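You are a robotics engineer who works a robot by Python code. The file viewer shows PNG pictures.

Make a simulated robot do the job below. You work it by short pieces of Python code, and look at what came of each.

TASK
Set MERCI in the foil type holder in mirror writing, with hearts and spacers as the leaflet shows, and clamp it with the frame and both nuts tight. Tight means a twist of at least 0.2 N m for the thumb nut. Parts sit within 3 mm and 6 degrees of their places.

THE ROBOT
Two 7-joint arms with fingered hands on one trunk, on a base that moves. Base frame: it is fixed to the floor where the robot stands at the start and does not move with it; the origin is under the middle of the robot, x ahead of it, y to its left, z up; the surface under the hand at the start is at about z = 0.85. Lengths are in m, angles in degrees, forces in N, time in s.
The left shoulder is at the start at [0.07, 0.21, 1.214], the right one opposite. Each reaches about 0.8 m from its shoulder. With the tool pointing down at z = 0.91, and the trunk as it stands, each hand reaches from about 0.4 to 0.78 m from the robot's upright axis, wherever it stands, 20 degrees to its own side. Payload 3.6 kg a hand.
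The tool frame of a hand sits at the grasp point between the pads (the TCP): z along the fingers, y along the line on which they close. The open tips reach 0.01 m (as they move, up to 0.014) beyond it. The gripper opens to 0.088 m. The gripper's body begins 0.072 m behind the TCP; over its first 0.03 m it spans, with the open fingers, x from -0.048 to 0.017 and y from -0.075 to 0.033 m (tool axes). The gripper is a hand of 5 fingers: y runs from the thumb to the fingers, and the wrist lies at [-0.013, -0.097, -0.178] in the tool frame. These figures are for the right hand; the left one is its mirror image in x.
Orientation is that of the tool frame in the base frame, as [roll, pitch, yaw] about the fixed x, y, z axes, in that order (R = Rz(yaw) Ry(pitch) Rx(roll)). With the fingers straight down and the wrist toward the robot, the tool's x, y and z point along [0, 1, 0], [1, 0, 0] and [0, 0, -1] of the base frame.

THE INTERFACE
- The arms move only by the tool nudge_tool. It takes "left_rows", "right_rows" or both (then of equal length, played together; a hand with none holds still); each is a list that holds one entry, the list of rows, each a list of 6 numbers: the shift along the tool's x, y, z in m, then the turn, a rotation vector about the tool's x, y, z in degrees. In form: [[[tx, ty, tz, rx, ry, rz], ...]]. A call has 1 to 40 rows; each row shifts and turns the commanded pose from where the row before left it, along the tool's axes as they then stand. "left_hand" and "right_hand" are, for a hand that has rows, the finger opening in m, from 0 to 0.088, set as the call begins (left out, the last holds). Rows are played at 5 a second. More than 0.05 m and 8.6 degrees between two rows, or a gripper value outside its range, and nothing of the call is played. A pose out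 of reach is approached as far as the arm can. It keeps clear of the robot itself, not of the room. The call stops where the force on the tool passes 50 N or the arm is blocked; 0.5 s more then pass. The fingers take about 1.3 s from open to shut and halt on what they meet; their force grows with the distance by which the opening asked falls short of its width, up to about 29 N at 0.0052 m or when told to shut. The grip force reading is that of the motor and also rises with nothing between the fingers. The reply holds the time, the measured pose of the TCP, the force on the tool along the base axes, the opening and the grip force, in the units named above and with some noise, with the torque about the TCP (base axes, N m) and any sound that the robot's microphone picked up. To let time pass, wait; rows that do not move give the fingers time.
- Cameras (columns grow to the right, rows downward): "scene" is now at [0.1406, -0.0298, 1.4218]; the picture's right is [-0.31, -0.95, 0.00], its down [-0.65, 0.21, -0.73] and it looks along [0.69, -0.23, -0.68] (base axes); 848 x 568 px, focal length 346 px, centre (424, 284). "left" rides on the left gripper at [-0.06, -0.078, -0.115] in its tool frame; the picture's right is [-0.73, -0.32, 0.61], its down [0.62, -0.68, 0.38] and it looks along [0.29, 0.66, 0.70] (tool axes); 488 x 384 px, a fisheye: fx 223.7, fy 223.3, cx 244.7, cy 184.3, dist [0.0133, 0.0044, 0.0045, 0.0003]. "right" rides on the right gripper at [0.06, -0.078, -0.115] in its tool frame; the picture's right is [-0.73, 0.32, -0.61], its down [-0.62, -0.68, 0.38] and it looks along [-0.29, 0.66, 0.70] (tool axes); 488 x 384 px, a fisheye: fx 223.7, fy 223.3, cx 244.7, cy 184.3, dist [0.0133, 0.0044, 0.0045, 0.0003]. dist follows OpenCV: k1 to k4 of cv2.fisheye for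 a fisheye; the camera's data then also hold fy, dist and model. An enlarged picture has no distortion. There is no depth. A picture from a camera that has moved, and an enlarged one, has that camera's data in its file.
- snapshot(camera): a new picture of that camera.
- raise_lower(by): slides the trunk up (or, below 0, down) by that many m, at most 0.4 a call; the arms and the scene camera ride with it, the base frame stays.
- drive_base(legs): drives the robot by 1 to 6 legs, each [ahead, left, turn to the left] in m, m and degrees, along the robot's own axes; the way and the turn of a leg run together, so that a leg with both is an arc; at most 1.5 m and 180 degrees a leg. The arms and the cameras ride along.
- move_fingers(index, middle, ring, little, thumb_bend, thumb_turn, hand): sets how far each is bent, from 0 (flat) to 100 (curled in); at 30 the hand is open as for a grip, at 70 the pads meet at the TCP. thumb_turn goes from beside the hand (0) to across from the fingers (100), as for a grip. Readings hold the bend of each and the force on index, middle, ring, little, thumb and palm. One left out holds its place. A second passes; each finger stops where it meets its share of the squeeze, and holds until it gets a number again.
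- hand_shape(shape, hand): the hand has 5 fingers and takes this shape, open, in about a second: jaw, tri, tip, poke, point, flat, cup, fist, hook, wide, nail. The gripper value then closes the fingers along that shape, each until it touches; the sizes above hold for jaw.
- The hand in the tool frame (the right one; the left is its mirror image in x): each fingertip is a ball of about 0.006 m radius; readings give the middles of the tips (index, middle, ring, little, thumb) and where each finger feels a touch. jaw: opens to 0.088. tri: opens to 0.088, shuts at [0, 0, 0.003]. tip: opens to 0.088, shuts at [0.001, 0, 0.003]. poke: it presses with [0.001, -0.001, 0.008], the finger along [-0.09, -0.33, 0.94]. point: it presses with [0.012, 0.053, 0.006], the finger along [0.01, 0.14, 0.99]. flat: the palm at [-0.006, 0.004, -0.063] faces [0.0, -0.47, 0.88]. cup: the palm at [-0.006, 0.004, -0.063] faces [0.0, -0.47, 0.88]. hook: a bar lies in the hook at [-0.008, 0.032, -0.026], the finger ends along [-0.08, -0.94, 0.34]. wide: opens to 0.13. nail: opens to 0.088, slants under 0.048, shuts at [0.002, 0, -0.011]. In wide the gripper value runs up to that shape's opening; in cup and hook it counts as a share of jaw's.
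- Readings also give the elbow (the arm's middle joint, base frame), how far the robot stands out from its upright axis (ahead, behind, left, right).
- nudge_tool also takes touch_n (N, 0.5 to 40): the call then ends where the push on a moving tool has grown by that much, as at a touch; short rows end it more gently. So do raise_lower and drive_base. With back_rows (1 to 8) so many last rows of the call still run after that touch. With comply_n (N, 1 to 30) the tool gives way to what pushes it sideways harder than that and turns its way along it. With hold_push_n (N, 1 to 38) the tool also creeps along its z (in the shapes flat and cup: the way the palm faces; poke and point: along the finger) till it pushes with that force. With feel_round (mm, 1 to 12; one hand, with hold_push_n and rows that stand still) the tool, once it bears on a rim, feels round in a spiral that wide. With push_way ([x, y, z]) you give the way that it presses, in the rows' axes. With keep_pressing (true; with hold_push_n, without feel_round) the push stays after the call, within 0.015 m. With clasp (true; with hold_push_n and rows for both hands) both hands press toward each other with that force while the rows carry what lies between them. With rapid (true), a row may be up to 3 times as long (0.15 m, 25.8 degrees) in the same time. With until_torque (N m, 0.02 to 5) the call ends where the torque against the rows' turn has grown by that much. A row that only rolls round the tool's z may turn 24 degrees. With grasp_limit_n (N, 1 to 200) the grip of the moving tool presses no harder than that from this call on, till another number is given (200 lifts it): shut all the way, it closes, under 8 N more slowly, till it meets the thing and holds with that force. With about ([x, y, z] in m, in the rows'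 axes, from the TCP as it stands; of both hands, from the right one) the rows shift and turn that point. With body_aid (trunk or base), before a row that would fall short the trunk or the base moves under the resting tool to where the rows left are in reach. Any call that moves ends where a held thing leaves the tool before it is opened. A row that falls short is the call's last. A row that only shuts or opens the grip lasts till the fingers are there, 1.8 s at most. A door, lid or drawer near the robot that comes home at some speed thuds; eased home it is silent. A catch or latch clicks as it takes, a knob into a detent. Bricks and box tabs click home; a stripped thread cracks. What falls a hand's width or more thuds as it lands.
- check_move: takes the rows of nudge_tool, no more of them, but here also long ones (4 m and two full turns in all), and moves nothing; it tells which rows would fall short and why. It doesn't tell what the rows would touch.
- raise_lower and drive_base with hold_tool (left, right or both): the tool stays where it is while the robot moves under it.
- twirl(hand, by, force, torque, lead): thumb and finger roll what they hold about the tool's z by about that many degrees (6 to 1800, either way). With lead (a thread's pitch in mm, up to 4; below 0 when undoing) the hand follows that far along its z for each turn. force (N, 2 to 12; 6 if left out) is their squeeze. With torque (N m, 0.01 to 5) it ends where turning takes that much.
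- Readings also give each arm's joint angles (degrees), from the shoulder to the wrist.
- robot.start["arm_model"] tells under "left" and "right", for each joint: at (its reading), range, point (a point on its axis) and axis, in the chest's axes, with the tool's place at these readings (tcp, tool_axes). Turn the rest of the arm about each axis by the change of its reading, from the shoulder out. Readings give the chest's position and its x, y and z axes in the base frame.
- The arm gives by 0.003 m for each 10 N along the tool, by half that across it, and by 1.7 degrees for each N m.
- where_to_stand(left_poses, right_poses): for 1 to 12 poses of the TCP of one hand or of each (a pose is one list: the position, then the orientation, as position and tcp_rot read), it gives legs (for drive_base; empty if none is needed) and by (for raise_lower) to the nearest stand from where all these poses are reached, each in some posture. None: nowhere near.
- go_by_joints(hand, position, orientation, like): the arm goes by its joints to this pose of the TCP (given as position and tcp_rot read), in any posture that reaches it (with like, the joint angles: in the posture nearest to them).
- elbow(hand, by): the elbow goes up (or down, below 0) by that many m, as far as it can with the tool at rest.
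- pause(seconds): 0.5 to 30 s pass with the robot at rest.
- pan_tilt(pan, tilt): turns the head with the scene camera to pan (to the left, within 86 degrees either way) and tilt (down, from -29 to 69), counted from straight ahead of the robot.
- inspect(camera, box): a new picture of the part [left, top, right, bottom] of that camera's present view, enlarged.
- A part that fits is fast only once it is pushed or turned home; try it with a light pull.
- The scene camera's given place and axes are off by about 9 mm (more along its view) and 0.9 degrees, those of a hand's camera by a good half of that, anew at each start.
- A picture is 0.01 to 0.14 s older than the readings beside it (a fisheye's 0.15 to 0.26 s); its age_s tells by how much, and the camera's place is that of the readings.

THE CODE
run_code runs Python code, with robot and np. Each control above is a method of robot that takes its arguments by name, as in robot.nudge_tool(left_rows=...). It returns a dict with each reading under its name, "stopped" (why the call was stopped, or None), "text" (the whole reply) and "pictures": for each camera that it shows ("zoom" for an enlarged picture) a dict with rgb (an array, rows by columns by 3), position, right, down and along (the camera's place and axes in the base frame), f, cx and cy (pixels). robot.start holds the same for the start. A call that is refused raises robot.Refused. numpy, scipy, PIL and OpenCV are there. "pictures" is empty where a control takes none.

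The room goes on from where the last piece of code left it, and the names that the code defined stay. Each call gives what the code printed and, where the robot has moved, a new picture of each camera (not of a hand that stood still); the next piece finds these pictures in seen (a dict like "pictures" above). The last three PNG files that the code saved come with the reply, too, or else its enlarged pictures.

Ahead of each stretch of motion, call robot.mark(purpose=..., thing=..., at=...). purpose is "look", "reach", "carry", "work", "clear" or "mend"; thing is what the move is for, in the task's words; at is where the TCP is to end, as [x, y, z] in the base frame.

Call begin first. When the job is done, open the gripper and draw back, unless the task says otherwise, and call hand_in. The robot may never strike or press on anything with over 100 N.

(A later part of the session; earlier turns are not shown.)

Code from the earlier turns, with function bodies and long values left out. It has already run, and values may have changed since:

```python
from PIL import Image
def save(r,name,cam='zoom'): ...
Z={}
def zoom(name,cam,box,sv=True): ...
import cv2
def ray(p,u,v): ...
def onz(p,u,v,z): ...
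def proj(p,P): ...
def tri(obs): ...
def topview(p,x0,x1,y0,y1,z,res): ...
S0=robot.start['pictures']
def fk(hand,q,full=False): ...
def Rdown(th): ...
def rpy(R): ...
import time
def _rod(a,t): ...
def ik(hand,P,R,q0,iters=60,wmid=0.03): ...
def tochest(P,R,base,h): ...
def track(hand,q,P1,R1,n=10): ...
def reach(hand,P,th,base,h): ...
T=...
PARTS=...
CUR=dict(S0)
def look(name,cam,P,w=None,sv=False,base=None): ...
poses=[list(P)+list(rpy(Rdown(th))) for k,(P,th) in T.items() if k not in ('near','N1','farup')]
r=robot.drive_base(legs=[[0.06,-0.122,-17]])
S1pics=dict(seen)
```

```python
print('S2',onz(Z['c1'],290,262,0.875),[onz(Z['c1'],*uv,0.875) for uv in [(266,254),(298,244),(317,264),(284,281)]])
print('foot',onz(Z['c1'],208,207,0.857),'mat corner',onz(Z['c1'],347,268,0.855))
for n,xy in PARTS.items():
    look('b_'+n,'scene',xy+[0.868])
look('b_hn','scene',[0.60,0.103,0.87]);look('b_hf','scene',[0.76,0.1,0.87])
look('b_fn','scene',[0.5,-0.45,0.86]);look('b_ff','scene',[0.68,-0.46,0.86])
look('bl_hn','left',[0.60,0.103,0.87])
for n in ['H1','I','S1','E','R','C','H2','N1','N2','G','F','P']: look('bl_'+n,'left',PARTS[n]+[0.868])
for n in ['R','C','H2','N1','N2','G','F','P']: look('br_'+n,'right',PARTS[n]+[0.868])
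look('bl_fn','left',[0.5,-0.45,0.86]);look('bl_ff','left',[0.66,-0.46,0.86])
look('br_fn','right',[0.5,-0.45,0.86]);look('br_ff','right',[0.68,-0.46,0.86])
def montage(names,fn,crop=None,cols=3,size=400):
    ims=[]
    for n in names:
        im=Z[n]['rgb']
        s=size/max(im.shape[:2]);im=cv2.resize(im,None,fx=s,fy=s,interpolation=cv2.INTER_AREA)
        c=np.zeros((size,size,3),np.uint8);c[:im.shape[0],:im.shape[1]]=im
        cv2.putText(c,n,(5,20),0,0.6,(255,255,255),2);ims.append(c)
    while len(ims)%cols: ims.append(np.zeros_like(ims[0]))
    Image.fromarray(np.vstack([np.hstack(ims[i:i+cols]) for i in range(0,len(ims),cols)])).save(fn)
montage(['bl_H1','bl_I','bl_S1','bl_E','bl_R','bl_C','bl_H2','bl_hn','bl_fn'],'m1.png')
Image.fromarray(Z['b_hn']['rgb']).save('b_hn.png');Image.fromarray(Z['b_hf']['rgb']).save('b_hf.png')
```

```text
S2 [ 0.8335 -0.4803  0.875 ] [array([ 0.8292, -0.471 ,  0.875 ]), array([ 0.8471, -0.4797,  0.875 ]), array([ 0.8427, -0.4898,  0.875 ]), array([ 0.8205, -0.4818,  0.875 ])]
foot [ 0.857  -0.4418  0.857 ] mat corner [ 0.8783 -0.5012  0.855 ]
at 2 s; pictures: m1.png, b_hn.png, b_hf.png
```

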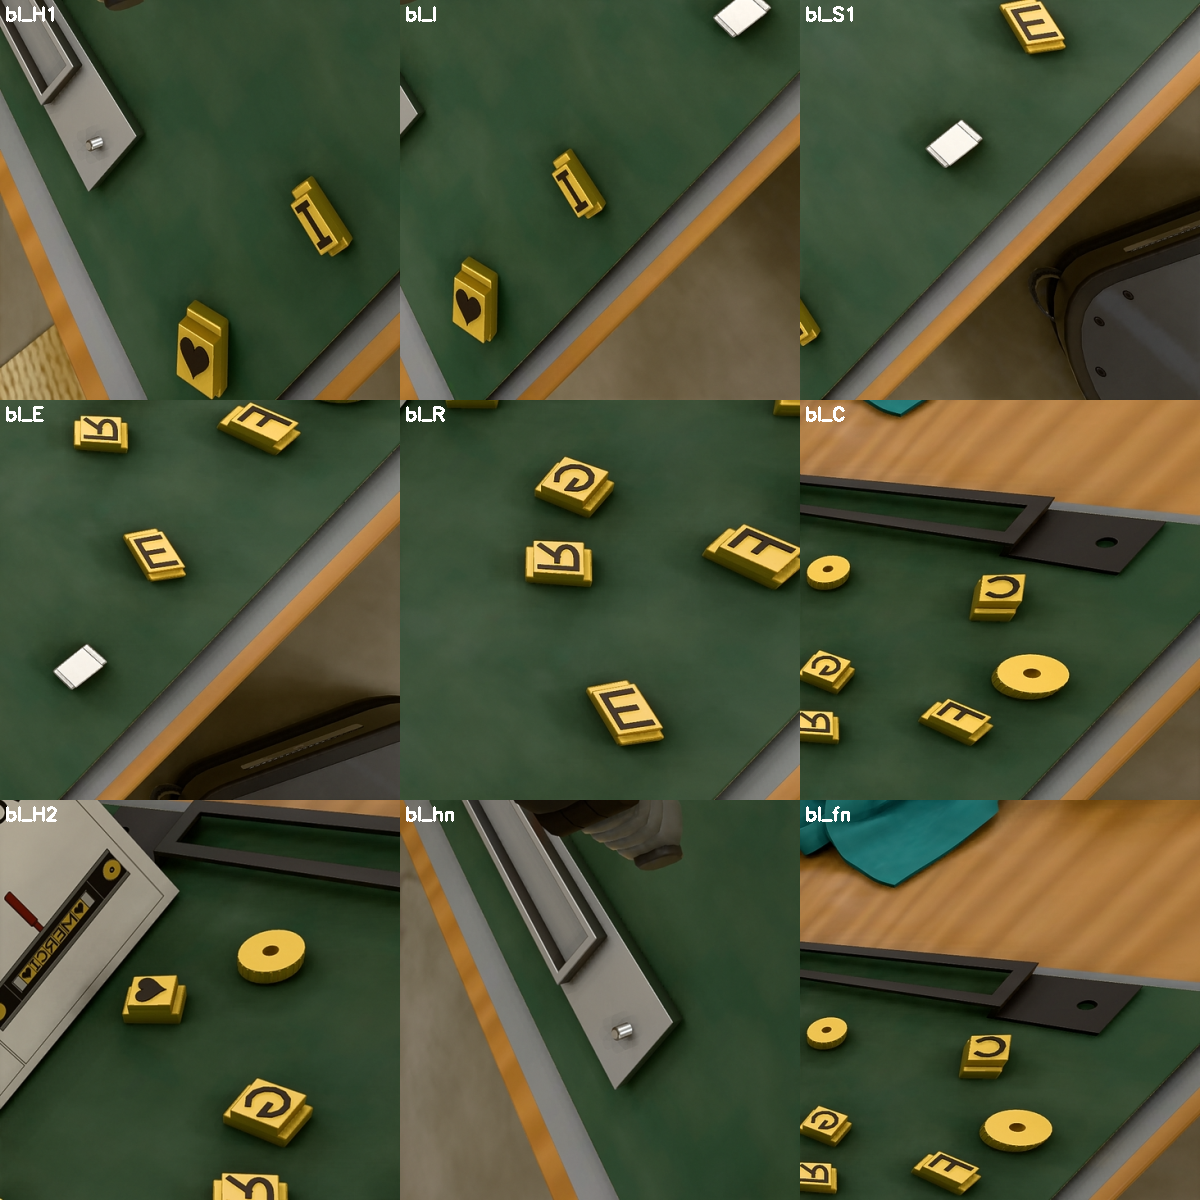

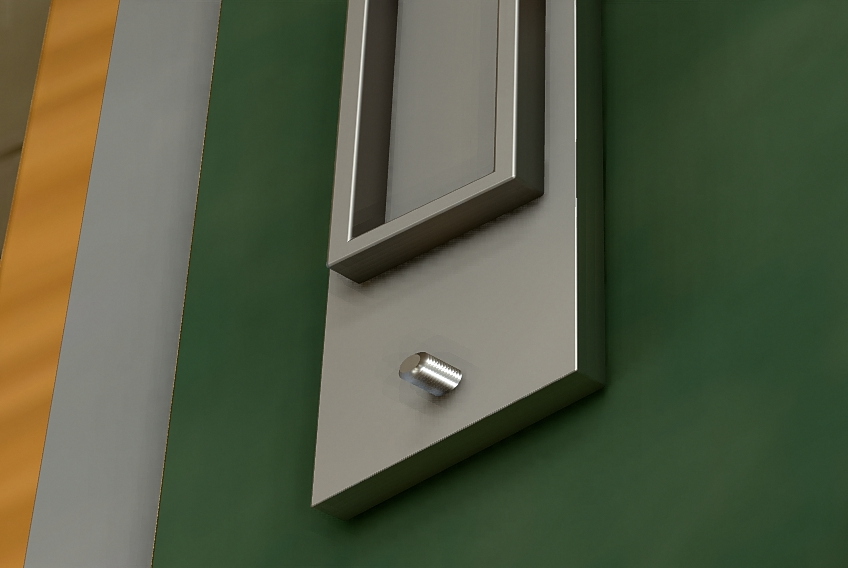

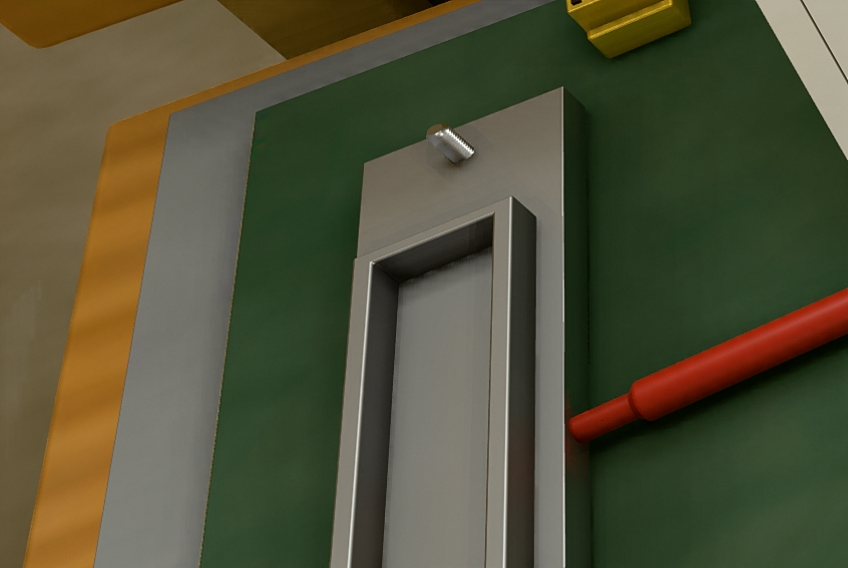

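```python
lib=r'''
import numpy as np, cv2
from scipy.ndimage import map_coordinates, gaussian_filter
from scipy.spatial.transform import Rotation as Rot
from PIL import Image
def rod(v): return cv2.Rodrigues(np.array(v,float))[0]
def Rz(a):
    a=np.radians(a);c,s=np.cos(a),np.sin(a);return np.array([[c,-s,0],[s,c,0],[0,0,1.]])
class Rec(dict):
    def __init__(s,d): s.d=d;s.used=set()
    def __getitem__(s,k): s.used.add(k);return s.d[k]
def addp(k,v,sig):
    par[k]=float(v);prior[k]=(float(v),float(sig))
def cam_of(p,P):
    R=np.stack([p['right'],p['down'],p['along']],1);c=p['cam'];sh=p['shot']
    U,_,Vt=np.linalg.svd(R);R=U@Vt
    dt=np.array([P[c+'.t%d'%i]+P[sh+'.t%d'%i] for i in range(3)]);dr=np.radians([P[c+'.r%d'%i]+P[sh+'.r%d'%i] for i in range(3)])
    return p['position']+R@dt,R@rod(dr)
def corr(p):
    o,R=cam_of(p,par);q=dict(p);q.update(position=o,right=R[:,0],down=R[:,1],along=R[:,2]);return q
def prj(p,X,P):
    o,R=cam_of(p,P);c=(X-o)@R
    return np.stack([p['f']*c[:,0]/c[:,2]+p['cx']-0.5,p['f']*c[:,1]/c[:,2]+p['cy']-0.5],1)
def reg(p,cam,shot):
    p['cam']=cam;p['shot']=shot+'_'+cam
    if p['shot']+'.t0' not in par:
        for i in range(3): addp(p['shot']+'.t%d'%i,0,0.0003);addp(p['shot']+'.r%d'%i,0,0.06)
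def rect(x0,x1,y0,y1,z): return [[[x0,y0,z],[x1,y0,z]],[[x1,y0,z],[x1,y1,z]],[[x1,y1,z],[x0,y1,z]],[[x0,y1,z],[x0,y0,z]]]
def verts(x0,x1,y0,y1,z0,z1): return [[[x,y,z0],[x,y,z1]] for x in (x0,x1) for y in (y0,y1)]
def circ(x,y,z,r,n=24):
    a=np.linspace(0,2*np.pi,n+1);q=np.stack([x+r*np.cos(a),y+r*np.sin(a),z+0*a],1);return [[q[i],q[i+1]] for i in range(n)]
def pose_of(n,P):
    o=OBJ[n]
    if o.get('parent'):
        t,R=o['parent'](P)
        return t+R@np.array([P[n+'.x'],P[n+'.y'],P[n+'.z']]),R@Rz(P[n+'.a'])@rod(np.radians([P[n+'.rx'],P[n+'.ry'],0]))
    return np.array([P[n+'.x'],P[n+'.y'],P['z0']]),Rz(P[n+'.a'])
def shape(n,P):
    o=OBJ[n];k=o['kind'];pts={}
    if k=='block':   # x = letter's up, y = width
        w=P['w.'+o['w']]/2;lb=P['lb']/2;lt=P['lt']/2;hb=P['hb'];ht=P['hs'] if o['w']=='S' else P['ht']
        segs=rect(-lt,lt,-w,w,ht)+verts(-lt,lt,-w,w,hb,ht)+verts(-lb,lb,-w,w,0.001,hb)
        for s in (-1,1): segs+=[[[s*lb,-w,hb],[s*lb,w,hb]],[[s*lt,-w,hb],[s*lb,-w,hb]],[[s*lt,w,hb],[s*lb,w,hb]]]
        segs+=rect(-lb,lb,-w,w,0)
        boxes=[([-lb,-w,0],[lb,w,hb]),([-lt,-w,0],[lt,w,ht])]
        pts={'c':[0,0,ht],'pp':[lt,w,ht],'pm':[lt,-w,ht],'mm':[-lt,-w,ht],'mp':[-lt,w,ht]}
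    elif k=='holder':
        L,W,hp,Lo,Wo,Li,Wi,hw,sp,sh=[P['h.'+a] for a in 'L W hp Lo Wo Li Wi hw sp sh'.split()]
        L/=2;W/=2;Lo/=2;Wo/=2;Li/=2;Wi/=2;sp/=2;hf=P['h.hf']
        segs=rect(-L,L,-W,W,hp)+rect(-Lo,Lo,-Wo,Wo,hw)+rect(-Li,Li,-Wi,Wi,hw)+rect(-Lo,Lo,-Wo,Wo,hp)+rect(-Li,Li,-Wi,Wi,hf)+rect(-L,L,-W,W,0)+verts(-L,L,-W,W,0,hp)+verts(-Lo,Lo,-Wo,Wo,hp,hw)
        boxes=[([-L,-W,0],[L,W,min(hp,hf)]),([-Lo,Wi,0],[Lo,Wo,hw]),([-Lo,-Wo,0],[Lo,-Wi,hw]),([Li,-Wo,0],[Lo,Wo,hw]),([-Lo,-Wo,0],[-Li,Wo,hw])]
        for s,a in ((-1,'n'),(1,'f')):
            boxes.append(([s*sp-0.0035,-0.0035,0],[s*sp+0.0035,0.0035,sh]))
            pts['st'+a]=[s*sp,0,sh];pts['sb'+a]=[s*sp,0,hp]
            for t,b in ((1,'l'),(-1,'r')):
                pts['p'+a+b]=[s*L,t*W,hp];pts['b'+a+b]=[s*L,t*W,0];pts['o'+a+b]=[s*Lo,t*Wo,hw];pts['ob'+a+b]=[s*Lo,t*Wo,hp];pts['i'+a+b]=[s*Li,t*Wi,hw];pts['ib'+a+b]=[s*Li,t*Wi,hf]
    elif k=='nut':
        r=P['n.r'];h=P['n.h'];segs=circ(0,0,h,r)+circ(0,0,h,P['n.rh'],12)+circ(0,0,0,r);pts={'c':[0,0,h]}
        boxes=[('cyl',r,h)]
    elif k=='frame':
        L,W,t,Lo,Li,Wi,h,tb,sp,rh=[P['f.'+a] for a in 'L W t Lo Li Wi h tb sp rh'.split()]
        L/=2;W/=2;Lo/=2;Li/=2;Wi/=2;sp/=2
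        segs=rect(-Lo,Lo,-W,W,h)+rect(-Li,Li,-Wi,Wi,h)+rect(-Li,Li,-Wi,Wi,h-tb)+[[[-Li,s*W,h-tb],[Li,s*W,h-tb]] for s in (-1,1)]
        boxes=[([-Lo,Wi,h-tb],[Lo,W,h]),([-Lo,-W,h-tb],[Lo,-Wi,h]),([Li,-W,h-tb],[Lo,W,h]),([-Lo,-W,h-tb],[-Li,W,h])]
        for s,a in ((-1,'n'),(1,'f')):
            segs+=[[[s*L,-W,t],[s*L,W,t]],[[s*L,-W,0],[s*L,W,0]]]+[[[s*Lo,q*W,z],[s*L,q*W,z]] for q in (-1,1) for z in (0,t)]+circ(s*sp,0,t,rh,12)
            boxes+=[([min(s*L,s*Lo),-W,0],[max(s*L,s*Lo),W,t]),([min(s*Lo,s*(Lo-0.003)),-W,0],[max(s*Lo,s*(Lo-0.003)),W,h])]
            pts['h'+a]=[s*sp,0,t]
            for q,b in ((1,'l'),(-1,'r')): pts['t'+a+b]=[s*L,q*W,t];pts['o'+a+b]=[s*Lo,q*W,h];pts['i'+a+b]=[s*Li,q*Wi,h]
    return np.array(segs,float),boxes,pts
def world(n,P):
    t,R=pose_of(n,P);segs,boxes,pts=shape(n,P)
    return segs@R.T+t,{k:R@np.array(v)+t for k,v in pts.items()}
def hidden(X,o,names,eps=0.00015):
    hid=np.zeros(len(X),bool)
    for n in names:
        t,R=pose_of(n,par);_,boxes,_=shape(n,par)
        x=(X-t)@R;d=(o-t)@R-x
        for b in boxes:
            if isinstance(b[0],str):
                for s in np.linspace(0.0005,0.03,30):
                    y=x+d/np.linalg.norm(d,axis=1)[:,None]*s
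                    hid|=(np.hypot(y[:,0],y[:,1])<b[1]-2*eps)&(y[:,2]<b[2]-eps)&(y[:,2]>eps)
                continue
            lo=np.array(b[0])+eps;hi=np.array(b[1])-eps
            with np.errstate(divide='ignore',invalid='ignore'):
                a=(lo-x)/d;c=(hi-x)/d
            t0=np.minimum(a,c).max(1);t1=np.maximum(a,c).min(1)
            hid|=(t1>np.maximum(t0,0))&(t0<1)
    return hid
def samples(pn,n,occ=(),step=6):
    p=Z[pn];segs,_=world(n,par);o,R=cam_of(p,par)
    a=prj(p,segs[:,0],par);b=prj(p,segs[:,1],par);I=[];Tt=[]
    for i in range(len(segs)):
        l=np.linalg.norm(b[i]-a[i])
        if l<1.5 or l>6000: continue
        m=max(1,min(int(l/step),60));mg=min(0.3,max(3/l,0.0008/np.linalg.norm(segs[i,1]-segs[i,0])))
        for t in (np.linspace(mg,1-mg,m) if m>1 else [0.5]): I.append(i);Tt.append(t)
    I=np.array(I,int);Tt=np.array(Tt);X=segs[I,0]+(segs[I,1]-segs[I,0])*Tt[:,None]
    uv=prj(p,X,par);H,W=p['rgb'].shape[:2]
    ok=(uv[:,0]>6)&(uv[:,0]<W-7)&(uv[:,1]>6)&(uv[:,1]<H-7)&((X-o)@R[:,2]>0.01)
    ok&=~hidden(X,o,[n]+list(occ))
    if p.get('mask') is not None:
        ii=np.clip(uv.round().astype(int),0,[W-1,H-1]);ok&=~p['mask'][ii[:,1],ii[:,0]]
    d=(b-a)[I];d/=np.linalg.norm(d,axis=1)[:,None]
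    return I[ok],Tt[ok],uv[ok],d[ok]
def measure(pn,n,rng,occ=(),thr=2.5):
    p=Z[pn]
    if 'g' not in p: p['g']=gaussian_filter(np.sqrt(p['rgb'].astype(np.float32)*255),(0.8,0.8,0))
    I,Tt,uv,d=samples(pn,n,occ)
    if len(I)==0: EDG.pop((pn,n),None);return 0
    nr=np.stack([-d[:,1],d[:,0]],1);s=np.arange(-rng-1,rng+1.01,0.5)
    prof=0
    for k in (-2,-1,0,1,2):
        q=uv[:,None]+nr[:,None]*s[None,:,None]+d[:,None]*k
        prof=prof+np.stack([map_coordinates(p['g'][...,c],[q[...,1],q[...,0]],order=1,mode='nearest') for c in range(3)],-1)/5
    g=np.linalg.norm(prof[:,2:]-prof[:,:-2],axis=-1);s=s[1:-1]
    pk=np.zeros_like(g);pk[:,1:-1]=g[:,1:-1]*((g[:,1:-1]>=g[:,2:])&(g[:,1:-1]>g[:,:-2]))
    sc=pk*np.exp(-0.5*(s/(0.6*rng))**2);j=np.clip(sc.argmax(1),1,len(s)-2);r=np.arange(len(I))
    g0,g1,g2=g[r,j-1],g[r,j],g[r,j+1];off=s[j]+0.5*np.clip(0.5*(g0-g2)/np.minimum(g0-2*g1+g2,-1e-6),-1,1)
    ok=pk[r,j]>thr
    EDG[(pn,n)]=(I[ok],Tt[ok],(uv+nr*off[:,None])[ok],nr[ok],np.clip(g1[ok]/12,0.3,1))
    return ok.sum()
def gres(key,P):
    typ,pn,n=key;p=Z[pn];segs,pts=world(n,P)
    if typ=='p':
        d=PTS[(pn,n)];return ((prj(p,np.array([pts[k] for k in d]),P)-np.array(list(d.values())))/2.0).ravel()
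    I,Tt,m,nr,w=EDG[(pn,n)];X=segs[I,0]+(segs[I,1]-segs[I,0])*Tt[:,None]
    return ((prj(p,X,P)-m)*nr).sum(1)*w
def solve(free=None,keys=None,iters=4,c=1.2,esig=3.0,verbose=True):
    keys=keys or [('p',)+k for k in PTS]+[('e',)+k for k in EDG if len(EDG[k][0])]
    dep={}
    for k in keys:
        rc=Rec(par);gres(k,rc);dep[k]=[a for a in rc.used if free is None or free(a)]
    names=sorted({a for k in keys for a in dep[k]});ix={a:i for i,a in enumerate(names)}
    for it in range(iters):
        A=np.diag([1/prior[a][1]**2 for a in names]);b=np.array([(prior[a][0]-par[a])/prior[a][1]**2 for a in names]);allr=[]
        for k in keys:
            r0=gres(k,par);allr.append(r0)
            if not dep[k]: continue
            J=np.zeros((len(r0),len(dep[k])))
            for j,a in enumerate(dep[k]):
                h=prior[a][1]*1e-3;v=par[a];par[a]=v+h;J[:,j]=(gres(k,par)-r0)/h;par[a]=v
            w=1/(1+(r0/c)**2)/esig**2 if k[0]=='e' else 1/np.maximum(1,np.abs(r0)/2)
            ii=[ix[a] for a in dep[k]];A[np.ix_(ii,ii)]+=J.T@(J*w[:,None]);b[ii]-=J.T@(w*r0)
        sc=1/np.sqrt(np.diag(A));dx=sc*np.linalg.solve(A*sc[:,None]*sc[None],b*sc)
        for a,v in zip(names,dx): par[a]+=v
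    C=np.linalg.inv(A*sc[:,None]*sc[None]);SD.update(zip(names,sc*np.sqrt(np.diag(C))))
    r=np.concatenate(allr)
    if verbose: print('n',len(r),'median|r|',round(float(np.median(np.abs(r))),3))
def overlay(pn,names,occ=(),scale=1,crop=None):
    im=Z[pn]['rgb'].copy();x0=y0=0
    if crop is not None:
        x0,y0,x1,y1=[int(v) for v in crop];x0=max(x0,0);y0=max(y0,0);im=im[y0:y1,x0:x1]
    im=cv2.resize(im,None,fx=scale,fy=scale,interpolation=cv2.INTER_CUBIC)
    for n in names:
        I,Tt,uv,d=samples(pn,n,occ,step=5)
        for u,v in uv: cv2.circle(im,(int(((u-x0+.5)*scale-.5)*16),int(((v-y0+.5)*scale-.5)*16)),16,(255,0,255),-1,cv2.LINE_AA,4)
    return im
def tiles(items,fn,size=300,cols=4):
    ims=[]
    for pn,n in items:
        segs,_=world(n,par);uv=prj(Z[pn],segs.reshape(-1,3),par);H,W=Z[pn]['rgb'].shape[:2]
        lo=np.maximum(uv.min(0)-12,0);hi=np.minimum(uv.max(0)+12,[W,H]);s=size/max(hi-lo)
        c=np.zeros((size,size,3),np.uint8)
        if (hi-lo).min()>10:
            im=overlay(pn,[n],scale=s,crop=[lo[0],lo[1],hi[0],hi[1]])[:size,:size];c[:im.shape[0],:im.shape[1]]=im
        cv2.putText(c,pn+':'+n,(3,14),0,0.45,(255,255,255),1);ims.append(c)
    while len(ims)%cols: ims.append(np.zeros_like(ims[0]))
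    Image.fromarray(np.vstack([np.hstack(ims[i:i+cols]) for i in range(0,len(ims),cols)])).save(fn)
def show(pref):
    print('  '.join('%s=%.2f(%.2f)'%((k,par[k],SD.get(k,0)) if k.split('.')[-1] in ('a','r0','r1','r2','rx','ry') else (k,par[k]*1000,SD.get(k,0)*1000)) for k in par if any(k.startswith(a) for a in pref)))
'''
open('fitlib.py','w').write(lib);exec(lib)
par={};prior={};SD={};PTS={};EDG={};OBJ={}
for c,(st,sr) in dict(scene=(0.006,0.6),left=(0.003,0.35),right=(0.003,0.35)).items():
    for i in range(3): addp(c+'.t%d'%i,0,st);addp(c+'.r%d'%i,0,sr)
addp('z0',0.855,0.004)
for k,v in dict(lb=.026,lt=.02,hb=.012,ht=.022,hs=.019).items(): addp(k,v,0.004)
for k,v in dict(H=.018,I=.011,S=.012,E=.015,R=.018,C=.018,M=.022,G=.019,F=.014,P=.016).items(): addp('w.'+k,v,0.004)
for k,v in dict(L=.27,W=.052,hp=.01,Lo=.165,Wo=.035,Li=.156,Wi=.027,hw=.021,sp=.24,sh=.023,hf=.01).items(): addp('h.'+k,v,0.01)
for k,v in dict(r=.013,h=.01,rh=.003).items(): addp('n.'+k,v,0.003)
for k,v in dict(L=.27,W=.036,t=.003,Lo=.175,Li=.156,Wi=.021,h=.016,tb=.003,sp=.24,rh=.0035).items(): addp('f.'+k,v,0.01 if v>.01 else 0.002)
ANG=dict(H1=-30,I=-3,S1=-90,E=148,R=-145,C=-60,H2=30,M=0,G=0,F=0,P=0,N1=0,N2=0)
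def addobj(n,kind,x,y,a,**kw):
    OBJ[n]=dict(kind=kind,**kw);addp(n+'.x',x,0.02);addp(n+'.y',y,0.02);addp(n+'.a',a,20 if kind!='nut' else 0.01)
for n,xy in PARTS.items():
    addobj(n,'nut' if n[0]=='N' else 'block',xy[0],xy[1],ANG[n],w=n[0])
addobj('S2','block',0.834,-0.475,-20,w='S');addobj('HO','holder',0.69,0.103,-2);addobj('FR','frame',0.585,-0.455,-2)
for k,p in Z.items():
    pos=p['position']
    for sh,PP in (('A',S0),('B',S1pics)):
        for cam in PP:
            if np.linalg.norm(PP[cam]['position']-pos)<0.002: reg(p,cam,sh)
    if 'shot' not in p: print('??',k)
PTS[('a_hn','HO')]=dict(pnl=(344,432),pnr=(515,390),bnr=(524,412),bnl=(354,450),onl=(358,267),onr=(479,238),obnl=(369,289),obnr=(489,262),inl=(373,253),inr=(466,233),stn=(418,350),sbn=(428,374))
PTS[('a_hf','HO')]=dict(pfl=(361,202),pfr=(495,178),ofl=(368,267),ofr=(472,247),ifl=(380,272),ifr=(461,256),ibfl=(388,292),stf=(420,188),sbf=(428,211))
PTS[('b_hn','HO')]=dict(pnl=(311,505),pnr=(576,371),bnr=(606,386),bnl=(343,520),onl=(327,267),onr=(513,177),obnl=(358,283),obnr=(543,193),inl=(349,241),inr=(495,171),stn=(410,366),sbn=(449,384))
PTS[('b_hf','HO')]=dict(pfl=(364,163),pfr=(562,87),bfr=(588,110),ofl=(355,259),ofr=(511,196),ifl=(372,264),ifr=(494,215),ibfl=(398,283),stf=(436,132),sbf=(464,155))
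PTS[('lh1','HO')]=dict(pnl=(198,450),pnr=(256,414),pfl=(53,263),pfr=(88,234),stn=(212,414),stf=(71,248))
PTS[('rh1','HO')]=dict(pnl=(103,303),pnr=(146,333),stn=(133,310))
k=488/400
PTS[('bl_hn','HO')]=dict(pnl=(216*k,289*k),pnr=(274*k,222*k),onl=(159*k,186*k))
def quad(pn,n,uvs):
    _,pts=world(n,par);ks=['pp','pm','mm','mp'];pr=prj(Z[pn],np.array([pts[a] for a in ks]),par);uvs=np.array(uvs,float)
    pr+=uvs.mean(0)-pr.mean(0)
    from scipy.optimize import linear_sum_assignment as lsa
    i,j=lsa(((pr[:,None]-uvs[None])**2).sum(-1));PTS[(pn,n)]={ks[a]:tuple(uvs[b]) for a,b in zip(i,j)}
quad('p1','E',[(274,422),(321,434),(309,482),(261,470)]);quad('p1','R',[(358,261),(403,288),(372,319),(327,291)]);quad('p1','G',[(417,211),(467,203),(488,243),(438,252)])
quad('p1','C',[(728,238),(765,265),(732,289),(695,262)]);quad('p1','H2',[(455,47),(490,72),(457,93),(421,67)]);quad('p1','F',[(510,357),(549,352),(569,398),(529,405)]);quad('p1','P',[(74,146),(111,136),(130,170),(93,180)])
quad('p2','H1',[(104,312),(139,342),(93,388),(56,357)]);quad('p2','I',[(365,247),(397,243),(396,290),(364,295)]);quad('p2','S1',[(724,171),(775,163),(780,188),(729,197)]);quad('a_hf','M',[(500,91),(557,80),(565,110),(505,120)])
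quad('c1','S2',[(266,254),(298,244),(317,264),(284,281)])
PTS[('p1','N1')]=dict(c=(585,114));PTS[('p1','N2')]=dict(c=(662,384));PTS[('rh2','N1')]=dict(c=(295,217));PTS[('rh2','N2')]=dict(c=(189,316));PTS[('c2','N1')]=dict(c=(147,413))
PTS[('bl_C','N2')]=dict(c=(231*k,273*k));PTS[('bl_C','N1')]=dict(c=(28*k,169*k));PTS[('bl_H2','N1')]=dict(c=(271*k,150*k))
PTS[('bl_S1','S1')]=dict(c=(154*k,144*k))
PTS[('p3','FR')]=dict(hn=(516,433),hf=(256,97),tnl=(494,468),tnr=(572,448),onl=(441,372),onr=(516,350),ofl=(257,126),ofr=(325,112),inl=(447,351),inr=(492,339),ifl=(278,132),ifr=(318,124))
PTS[('c1','FR')]=dict(hf=(174,441),tfl=(137,391),tfr=(236,450));PTS[('bl_C','FR')]=dict(hn=(306*k,142*k));PTS[('s6','FR')]=dict(hf=(197,277))
solve(iters=6);show(['scene','left','right']);show(['z0','l','hb','ht','hs','w.','h.','f.','n.']);show([n+'.' for n in OBJ])
tiles([(a+'_'+n,n) for n in ['H1','I','S1','E','R','C','H2','N1'] for a in ('b','bl')],'t1.png')
```

```text
n 258 median|r| 0.228
scene.t0=5.94(2.39)  scene.r0=0.41(0.17)  scene.t1=-2.81(2.68)  scene.r1=-0.27(0.17)  scene.t2=-10.95(1.91)  scene.r2=-0.62(0.15)  left.t0=0.98(2.25)  left.r0=0.20(0.23)  left.t1=0.94(2.19)  left.r1=0.15(0.24)  left.t2=-0.53(1.95)  left.r2=0.47(0.17)  right.t0=-2.82(2.28)  right.r0=0.25(0.26)  right.t1=-1.54(2.39)  right.r1=-0.50(0.24)  right.t2=4.00(2.01)  right.r2=-0.11(0.18)
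left.t0=0.98(2.25)  left.r0=0.20(0.23)  left.t1=0.94(2.19)  left.r1=0.15(0.24)  left.t2=-0.53(1.95)  left.r2=0.47(0.17)  z0=858.84(2.20)  lb=26.00(4.00)  lt=20.38(0.28)  hb=12.00(4.00)  ht=23.09(3.48)  hs=18.74(1.44)  w.H=20.05(0.67)  w.I=11.73(0.72)  w.S=11.62(0.59)  w.E=16.74(0.68)  w.R=19.67(0.91)  w.C=17.13(0.75)  w.M=23.08(0.78)  w.G=20.51(0.82)  w.F=14.85(0.75)  w.P=15.89(0.82)  h.L=267.29(1.42)  h.W=51.15(0.31)  h.hp=11.99(0.41)  h.Lo=162.20(1.00)  h.Wo=37.73(0.31)  h.Li=153.80(0.98)  h.Wi=29.22(0.34)  h.hw=24.02(0.42)  h.sp=240.65(1.37)  h.sh=25.08(0.53)  h.hf=12.88(0.71)  n.r=13.00(3.00)  n.h=13.96(1.53)  n.rh=3.00(3.00)  f.L=269.17(1.69)  f.W=39.24(0.65)  f.t=3.76(1.36)  f.Lo=174.35(1.36)  f.Li=157.47(1.32)  f.Wi=23.36(1.07)  f.h=15.73(1.46)  f.tb=3.00(2.00)  f.sp=241.85(1.49)  f.rh=3.50(2.00)
H1.x=463.88(2.92)  H1.y=111.99(2.40)  H1.a=-52.07(1.44)  I.x=465.08(2.87)  I.y=11.25(2.12)  I.a=-8.20(1.83)  S1.x=461.79(2.29)  S1.y=-133.21(1.97)  S1.a=-96.91(2.11)  E.x=468.80(2.86)  E.y=-216.58(2.27)  E.a=145.62(1.60)  R.x=527.09(3.20)  R.y=-270.09(2.53)  R.a=-148.98(1.71)  C.x=497.10(3.11)  C.y=-407.75(3.15)  C.a=-69.39(1.78)  H2.x=624.38(3.84)  H2.y=-354.63(3.03)  H2.a=20.93(1.98)  M.x=850.01(5.40)  M.y=52.82(2.92)  M.a=2.74(1.83)  N1.x=592.20(2.70)  N1.y=-399.78(2.37)  N1.a=0.00(0.01)  N2.x=460.49(2.32)  N2.y=-359.30(2.13)  N2.a=0.00(0.01)  G.x=545.30(3.33)  G.y=-314.95(2.73)  G.a=-3.86(1.75)  F.x=471.10(2.91)  F.y=-313.37(2.64)  F.a=-7.79(1.77)  P.x=620.71(3.75)  P.y=-196.88(2.44)  P.a=3.77(1.99)  S2.x=828.56(4.26)  S2.y=-474.36(2.91)  S2.a=-24.01(2.07)  HO.x=685.68(3.04)  HO.y=99.33(2.56)  HO.a=-1.11(0.19)  FR.x=594.76(2.79)  FR.y=-466.80(2.39)  FR.a=-0.98(0.27)
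at 2 s; pictures: t1.png
```

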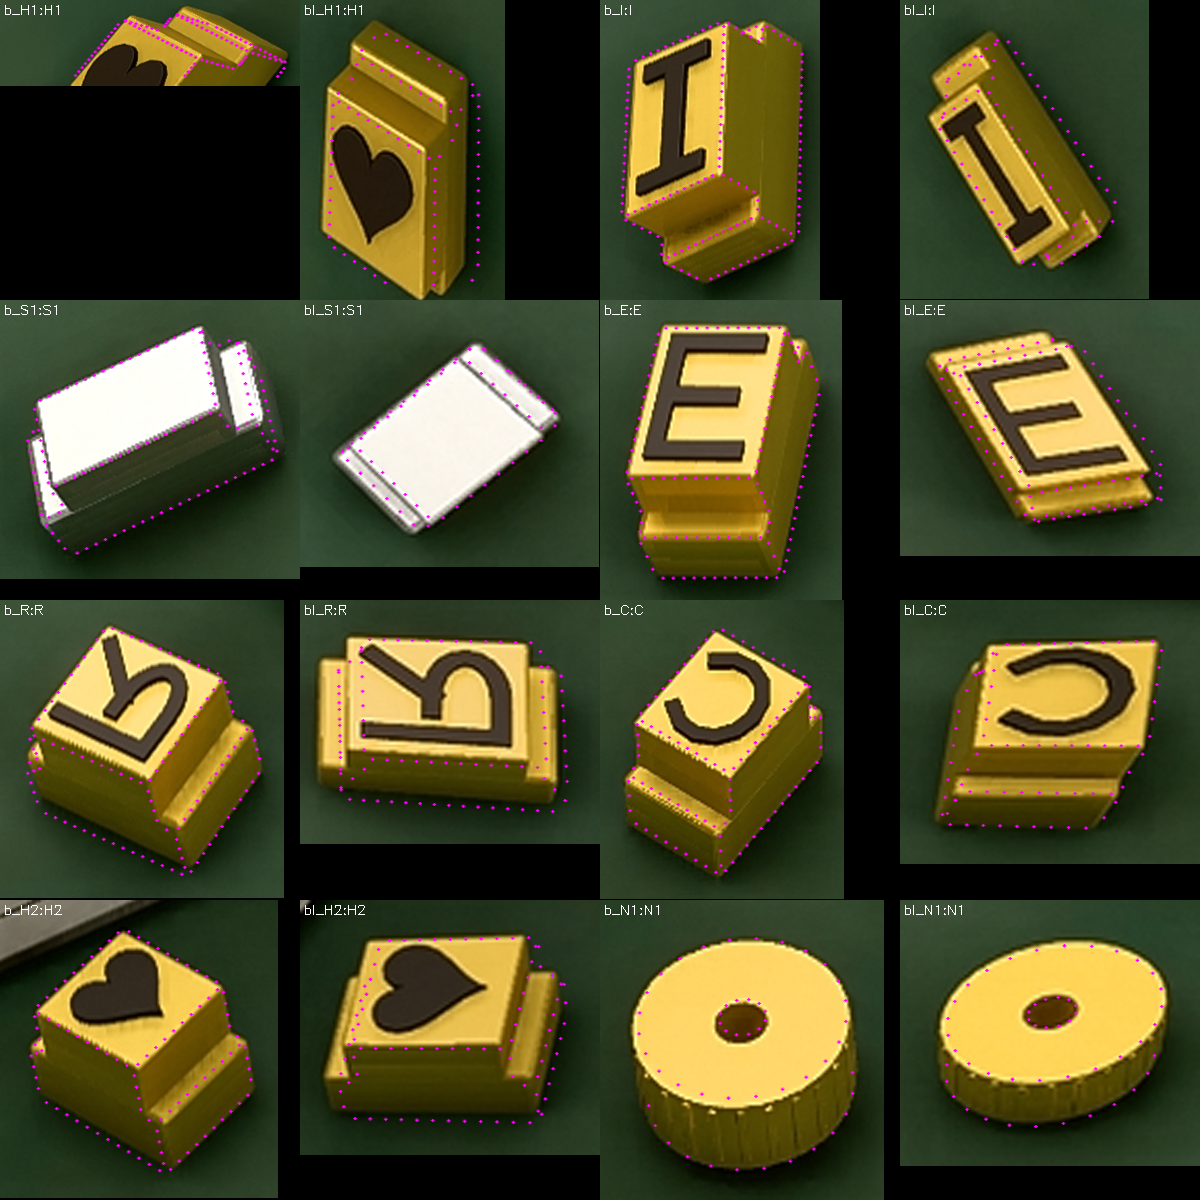

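```python
lib=lib.replace("    sc=pk*np.exp(","""    if OBJ[n]['kind']=='block' and OBJ[n]['w']!='S':
        pr=prof**2/255;gl=(pr[...,0]<125)&(pr[...,0]>=pr[...,1]-1)&(pr[...,2]>0.5*pr[...,0])&(pr[...,0]>1.08*pr[...,2])
        from scipy.ndimage import maximum_filter1d
        top=(I<4)[:,None]
        pk=pk*~(maximum_filter1d(gl.astype(np.uint8),9,axis=1)[:,1:-1].astype(bool)&top)
    sc=pk*np.exp(""")
open('fitlib.py','w').write(lib);exec(lib)
PAIRS=[]
for n in PARTS:
    for a in ('a','b','al','bl','ar','br'):
        if a+'_'+n in Z: PAIRS.append((a+'_'+n,n))
PAIRS+=[('c1','S2')]+[(a,'HO') for a in ['a_hn','a_hf','b_hn','b_hf','al_hn','al_hf','bl_hn']]+[(a,'FR') for a in ['a_fn','a_ff','b_fn','b_ff','bl_fn','br_fn','br_ff']]
def maskrect(pn,*rs):
    m=np.zeros(Z[pn]['rgb'].shape[:2],bool)
    for x0,y0,x1,y1 in rs: m[y0:y1,x0:x1]=True
    Z[pn]['mask']=m
def recenter(pn,n,rng=14):
    # coarse shift search, gives a point constraint
    p=Z[pn];measure(pn,n,2);I,Tt,uv,d=samples(pn,n,step=4);EDG.pop((pn,n),None)
    if len(I)<15: return None
    gy,gx=np.gradient(p['g'],axis=(0,1));nr=np.stack([-d[:,1],d[:,0]],1);best=(-1,0,0);H,W=gx.shape[:2]
    for dx in range(-rng,rng+1):
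        for dy in range(-rng,rng+1):
            q=np.clip(np.round(uv+[dx,dy]).astype(int),0,[W-1,H-1])
            s=np.minimum(np.linalg.norm(gx[q[:,1],q[:,0]]*nr[:,:1]+gy[q[:,1],q[:,0]]*nr[:,1:],axis=1),15).mean()
            if s>best[0]: best=(s,dx,dy)
    return best
t=time.time()
for pn,n in PAIRS:
    if OBJ[n]['kind'] in('block','nut') and pn[1] in 'lr':
        b=recenter(pn,n,10)
        if b:
            c=prj(Z[pn],world(n,par)[1]['c'][None],par)[0];PTS[(pn,n)]=dict(c=tuple(c+b[1:]));print(pn,np.round(b,1),end='; ')
solve()
for rng in (4,3,2.5,2):
    for pn,n in PAIRS: measure(pn,n,rng)
    solve(iters=2)
print(time.time()-t)
show(['scene','left','right']);show(['z0','lb','lt','hb','ht','hs','w.','h.','f.','n.']);show([n+'.' for n in OBJ])
tiles([(a+'_'+n,n) for n in ['H1','I','S1','E','R','C','H2','N1'] for a in ('a','bl')],'t1.png')
Image.fromarray(np.vstack([overlay('b_hf',['HO']),overlay('b_hn',['HO'])])).save('t2.png')
Image.fromarray(np.vstack([overlay('b_ff',['FR']),overlay('b_fn',['FR'])])).save('t3.png')
```

```text
al_H1 [13.7 -2.  -2. ]; bl_H1 [14.4 -4.  -6. ]; al_I [14.4 -1.  -3. ]; bl_I [14.4 -4.  -2. ]; al_S1 [13.8  6.  -3. ]; bl_S1 [14.7  0.   1. ]; bl_E [14.3 -4.  -1. ]; ar_E [13.8 -1.  -2. ]; bl_R [14.2 -5.  -2. ]; ar_R [14.2  1.   0. ]; br_R [14.7  1.   0. ]; bl_C [14.9 -3.   0. ]; ar_C [14.3 -2.   2. ]; br_C [14.3 -2.   0. ]; bl_H2 [14.4 -3.  -2. ]; ar_H2 [14.6  3.   1. ]; br_H2 [14.7  1.   0. ]; al_M [14.9 -3.   2. ]; bl_N1 [14.4 -1.   0. ]; ar_N1 [13.6  0.   2. ]; br_N1 [14.5 -3.  -1. ]; bl_N2 [13.9  1.   0. ]; ar_N2 [12.7 -3.   3. ]; br_N2 [13.9 -4.  -1. ]; bl_G [13.6 -3.  -1. ]; br_G [14.4  1.   0. ]; bl_F [14.2 -1.  -1. ]; br_F [14.4  0.  -1. ]; bl_P [14.7 -5.  -3. ]; br_P [14.1  2.   1. ]; n 316 median|r| 0.245
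n 10021 median|r| 0.405
n 9998 median|r| 0.273
n 9985 median|r| 0.249
n 9965 median|r| 0.239
13.184107780456543
scene.t0=6.17(1.30)  scene.r0=0.51(0.07)  scene.t1=-2.39(1.81)  scene.r1=-0.37(0.10)  scene.t2=-13.30(1.51)  scene.r2=-0.54(0.10)  left.t0=1.59(1.92)  left.r0=0.21(0.10)  left.t1=0.77(1.82)  left.r1=-0.20(0.09)  left.t2=-1.73(1.79)  left.r2=0.64(0.10)  right.t0=-2.37(1.81)  right.r0=0.54(0.12)  right.t1=-0.62(1.79)  right.r1=-0.61(0.12)  right.t2=5.39(1.73)  right.r2=-0.09(0.12)
z0=859.29(2.01)  lb=27.49(0.12)  lt=20.58(0.10)  hb=10.86(0.15)  ht=21.58(0.13)  hs=18.98(0.26)  w.H=19.66(0.15)  w.I=11.61(0.13)  w.S=11.64(0.16)  w.E=16.66(0.16)  w.R=18.67(0.20)  w.C=17.64(0.19)  w.M=23.55(0.24)  w.G=20.61(0.21)  w.F=14.63(0.19)  w.P=15.72(0.20)  h.L=269.72(0.80)  h.W=51.47(0.16)  h.hp=11.79(0.14)  h.Lo=164.05(0.53)  h.Wo=37.80(0.12)  h.Li=155.37(0.51)  h.Wi=29.47(0.11)  h.hw=23.75(0.15)  h.sp=242.60(0.87)  h.sh=24.86(0.41)  h.hf=11.92(0.19)  n.r=13.61(0.08)  n.h=14.46(0.24)  n.rh=3.21(0.12)  f.L=269.87(0.82)  f.W=39.31(0.13)  f.t=3.57(0.21)  f.Lo=174.32(0.61)  f.Li=157.42(0.56)  f.Wi=22.95(0.11)  f.h=16.03(0.19)  f.tb=3.56(0.13)  f.sp=242.36(0.80)  f.rh=3.96(0.15)
H1.x=465.65(2.04)  H1.y=114.50(1.93)  H1.a=-52.60(0.42)  I.x=466.21(1.97)  I.y=13.36(1.83)  I.a=-8.53(0.47)  S1.x=462.25(1.92)  S1.y=-132.00(1.74)  S1.a=-96.98(0.55)  E.x=470.42(1.92)  E.y=-215.56(1.75)  E.a=145.24(0.49)  R.x=529.26(2.06)  R.y=-269.57(1.86)  R.a=-150.45(0.54)  C.x=498.12(2.04)  C.y=-407.11(1.88)  C.a=-69.17(0.54)  H2.x=626.60(2.32)  H2.y=-354.46(2.07)  H2.a=21.48(0.59)  M.x=854.88(2.95)  M.y=55.98(2.57)  M.a=2.43(0.61)  N1.x=592.46(2.25)  N1.y=-398.45(2.04)  N1.a=0.00(0.01)  N2.x=460.76(1.94)  N2.y=-358.14(1.78)  N2.a=-0.00(0.01)  G.x=547.03(2.11)  G.y=-314.45(1.91)  G.a=-1.20(0.54)  F.x=472.36(1.95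)  F.y=-313.20(1.77)  F.a=-6.11(0.55)  P.x=623.51(2.28)  P.y=-196.19(2.03)  P.a=2.14(0.57)  S2.x=829.99(3.05)  S2.y=-472.94(2.55)  S2.a=-23.70(1.21)  HO.x=687.96(2.53)  HO.y=101.86(2.29)  HO.a=-0.98(0.13)  FR.x=595.62(2.30)  FR.y=-465.87(2.09)  FR.a=-0.92(0.13)
at 2 s; pictures: t1.png, t2.png, t3.png
```

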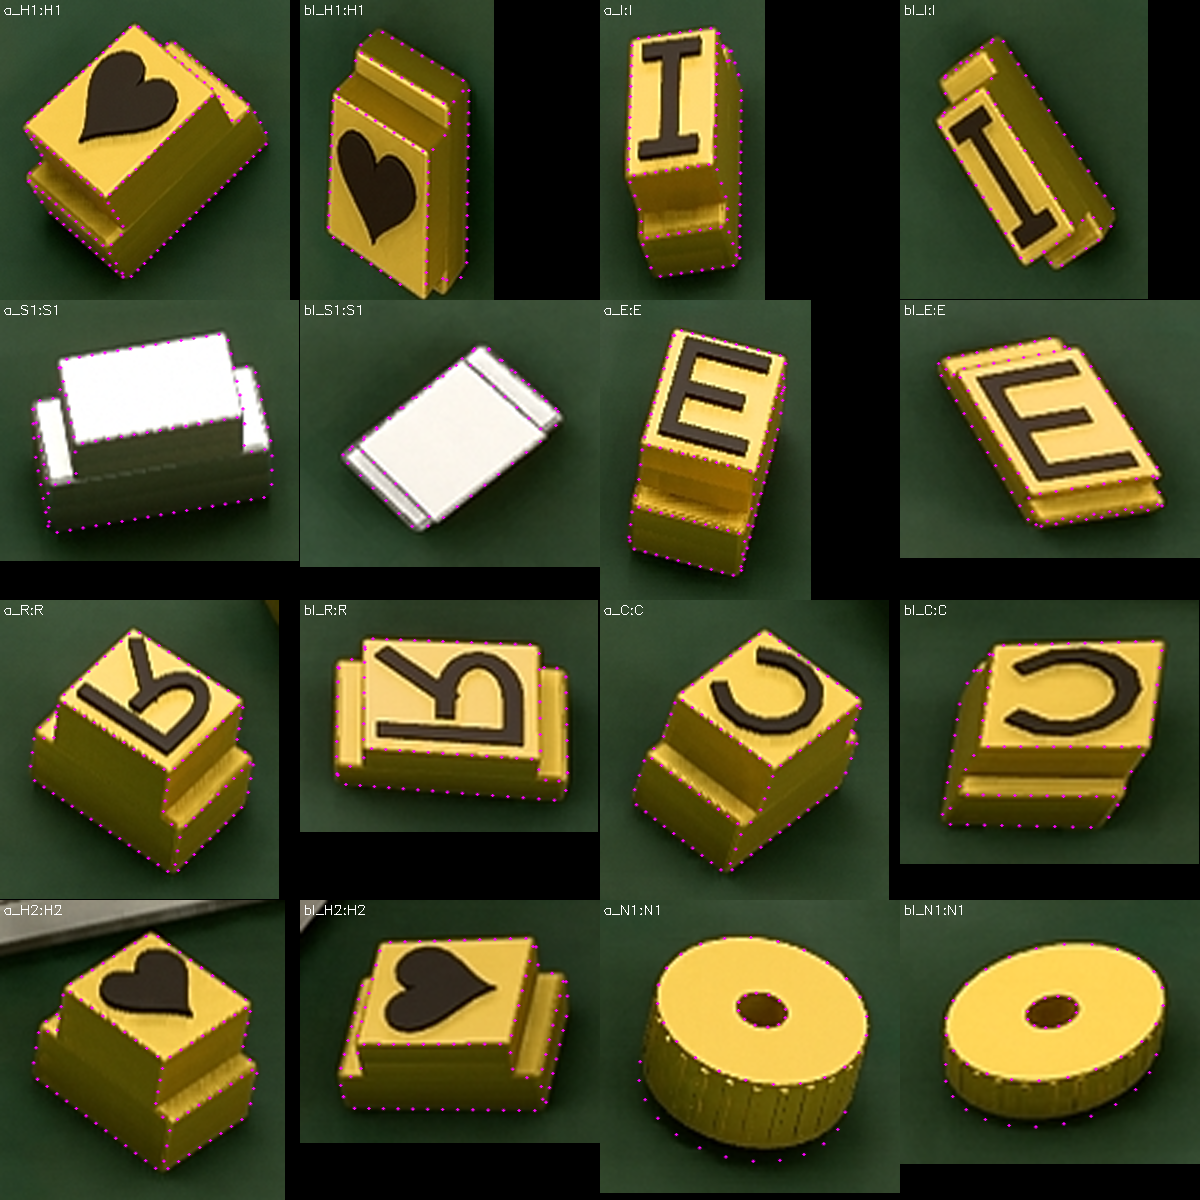

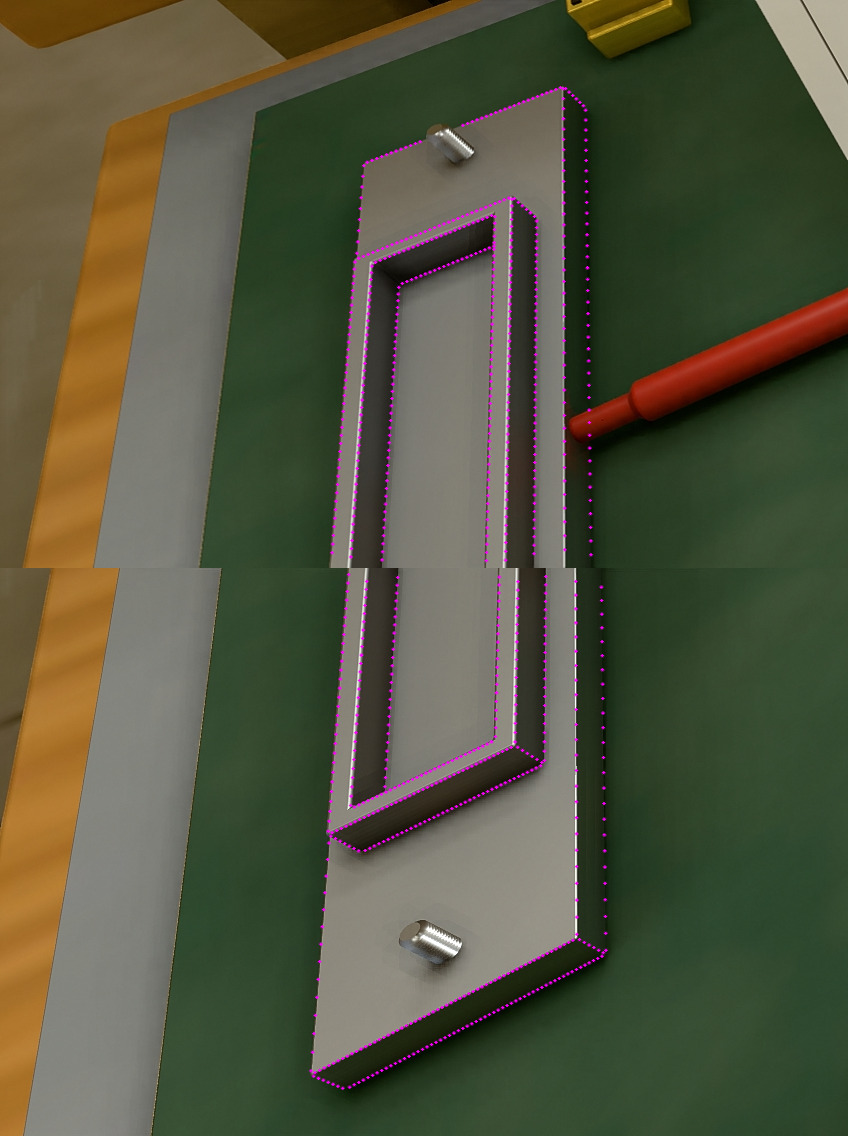

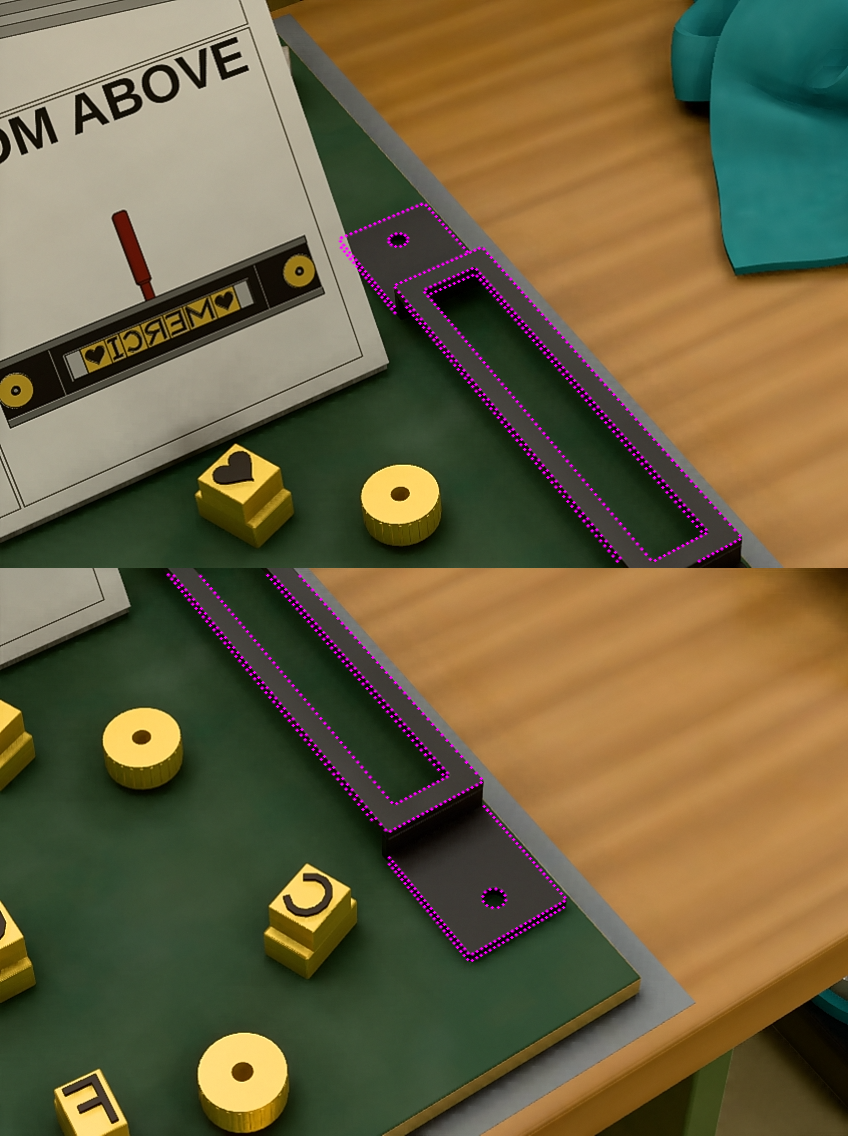

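```python
robot.mark(purpose="reach", thing="spacer", at=[0.462,-0.132,0.882])
r=robot.pan_tilt(pan=25,tilt=55)
r=robot.hand_shape(shape="tip",hand="left")
print(r['text'])
ST=r
```

```text
clock: 4.6
left_position: [0.562, -0.1179, 1.1669]
left_tcp_rot: [-179.8, 0.0, 73.0]
left_wrist_force: [0.1, 0.3, 0.0]
left_wrist_torque: [-0.01, 0.01, 0.04]
left_finger_gap: 0.086
left_grasp_force: 0.0
left_shape: tip
left_bend: [31.0, 92.0, 94.0, 92.0, 33.0, 97.0]
left_finger forces: [0.1, 0.0, 0.1, 0.0, 0.1, 0.1]
left_fingertips: [[0.0, 0.0476, 0.0015], [0.0084, -0.0031, -0.0381], [0.0205, -0.0061, -0.0433], [0.0314, -0.009, -0.047], [0.0001, -0.0501, 0.0012]]
left_joint angles: [117.3, 51.8, -96.3, 119.2, 77.8, -80.9, 68.8]
left_elbow: [0.4201, 0.208, 1.3088]
right_position: [0.3806, -0.5795, 1.1651]
right_tcp_rot: [-179.9, -0.1, 73.1]
right_wrist_force: [0.9, 0.4, 0.1]
right_wrist_torque: [-0.02, -0.01, 0.01]
right_finger_gap: 0.0878
right_grasp_force: 0.0
right_shape: jaw
right_bend: [30.0, 30.0, 30.0, 30.0, 30.0, 97.0]
right_finger forces: [0.1, 0.0, 0.0, 0.0, 0.0, 0.0]
right_fingertips: [[0.0053, 0.0493, 0.0023], [-0.0096, 0.0501, 0.0029], [-0.0235, 0.0503, -0.0003], [-0.0363, 0.0481, -0.0171], [0.0002, -0.0498, 0.0008]]
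right_joint angles: [-2.5, 112.7, 15.9, 121.9, 92.2, -59.2, 42.2]
right_elbow: [-0.0014, -0.6283, 1.3372]
trunk travel left (down, up): [-0.75, 0.19]
robot x, y, heading: [0.0417, -0.1308, -17.0]
stands out: [0.551, 0.267, 0.498, 0.568]
chest position: [0.0431, -0.1315, 1.2133]
chest axes: [[0.9563, -0.2925, -0.0021], [0.2925, 0.9563, 0.0005], [0.0019, -0.0011, 1.0]]
head pan, tilt: [25.1, 55.1]
at 5 s; pictures: scene
```

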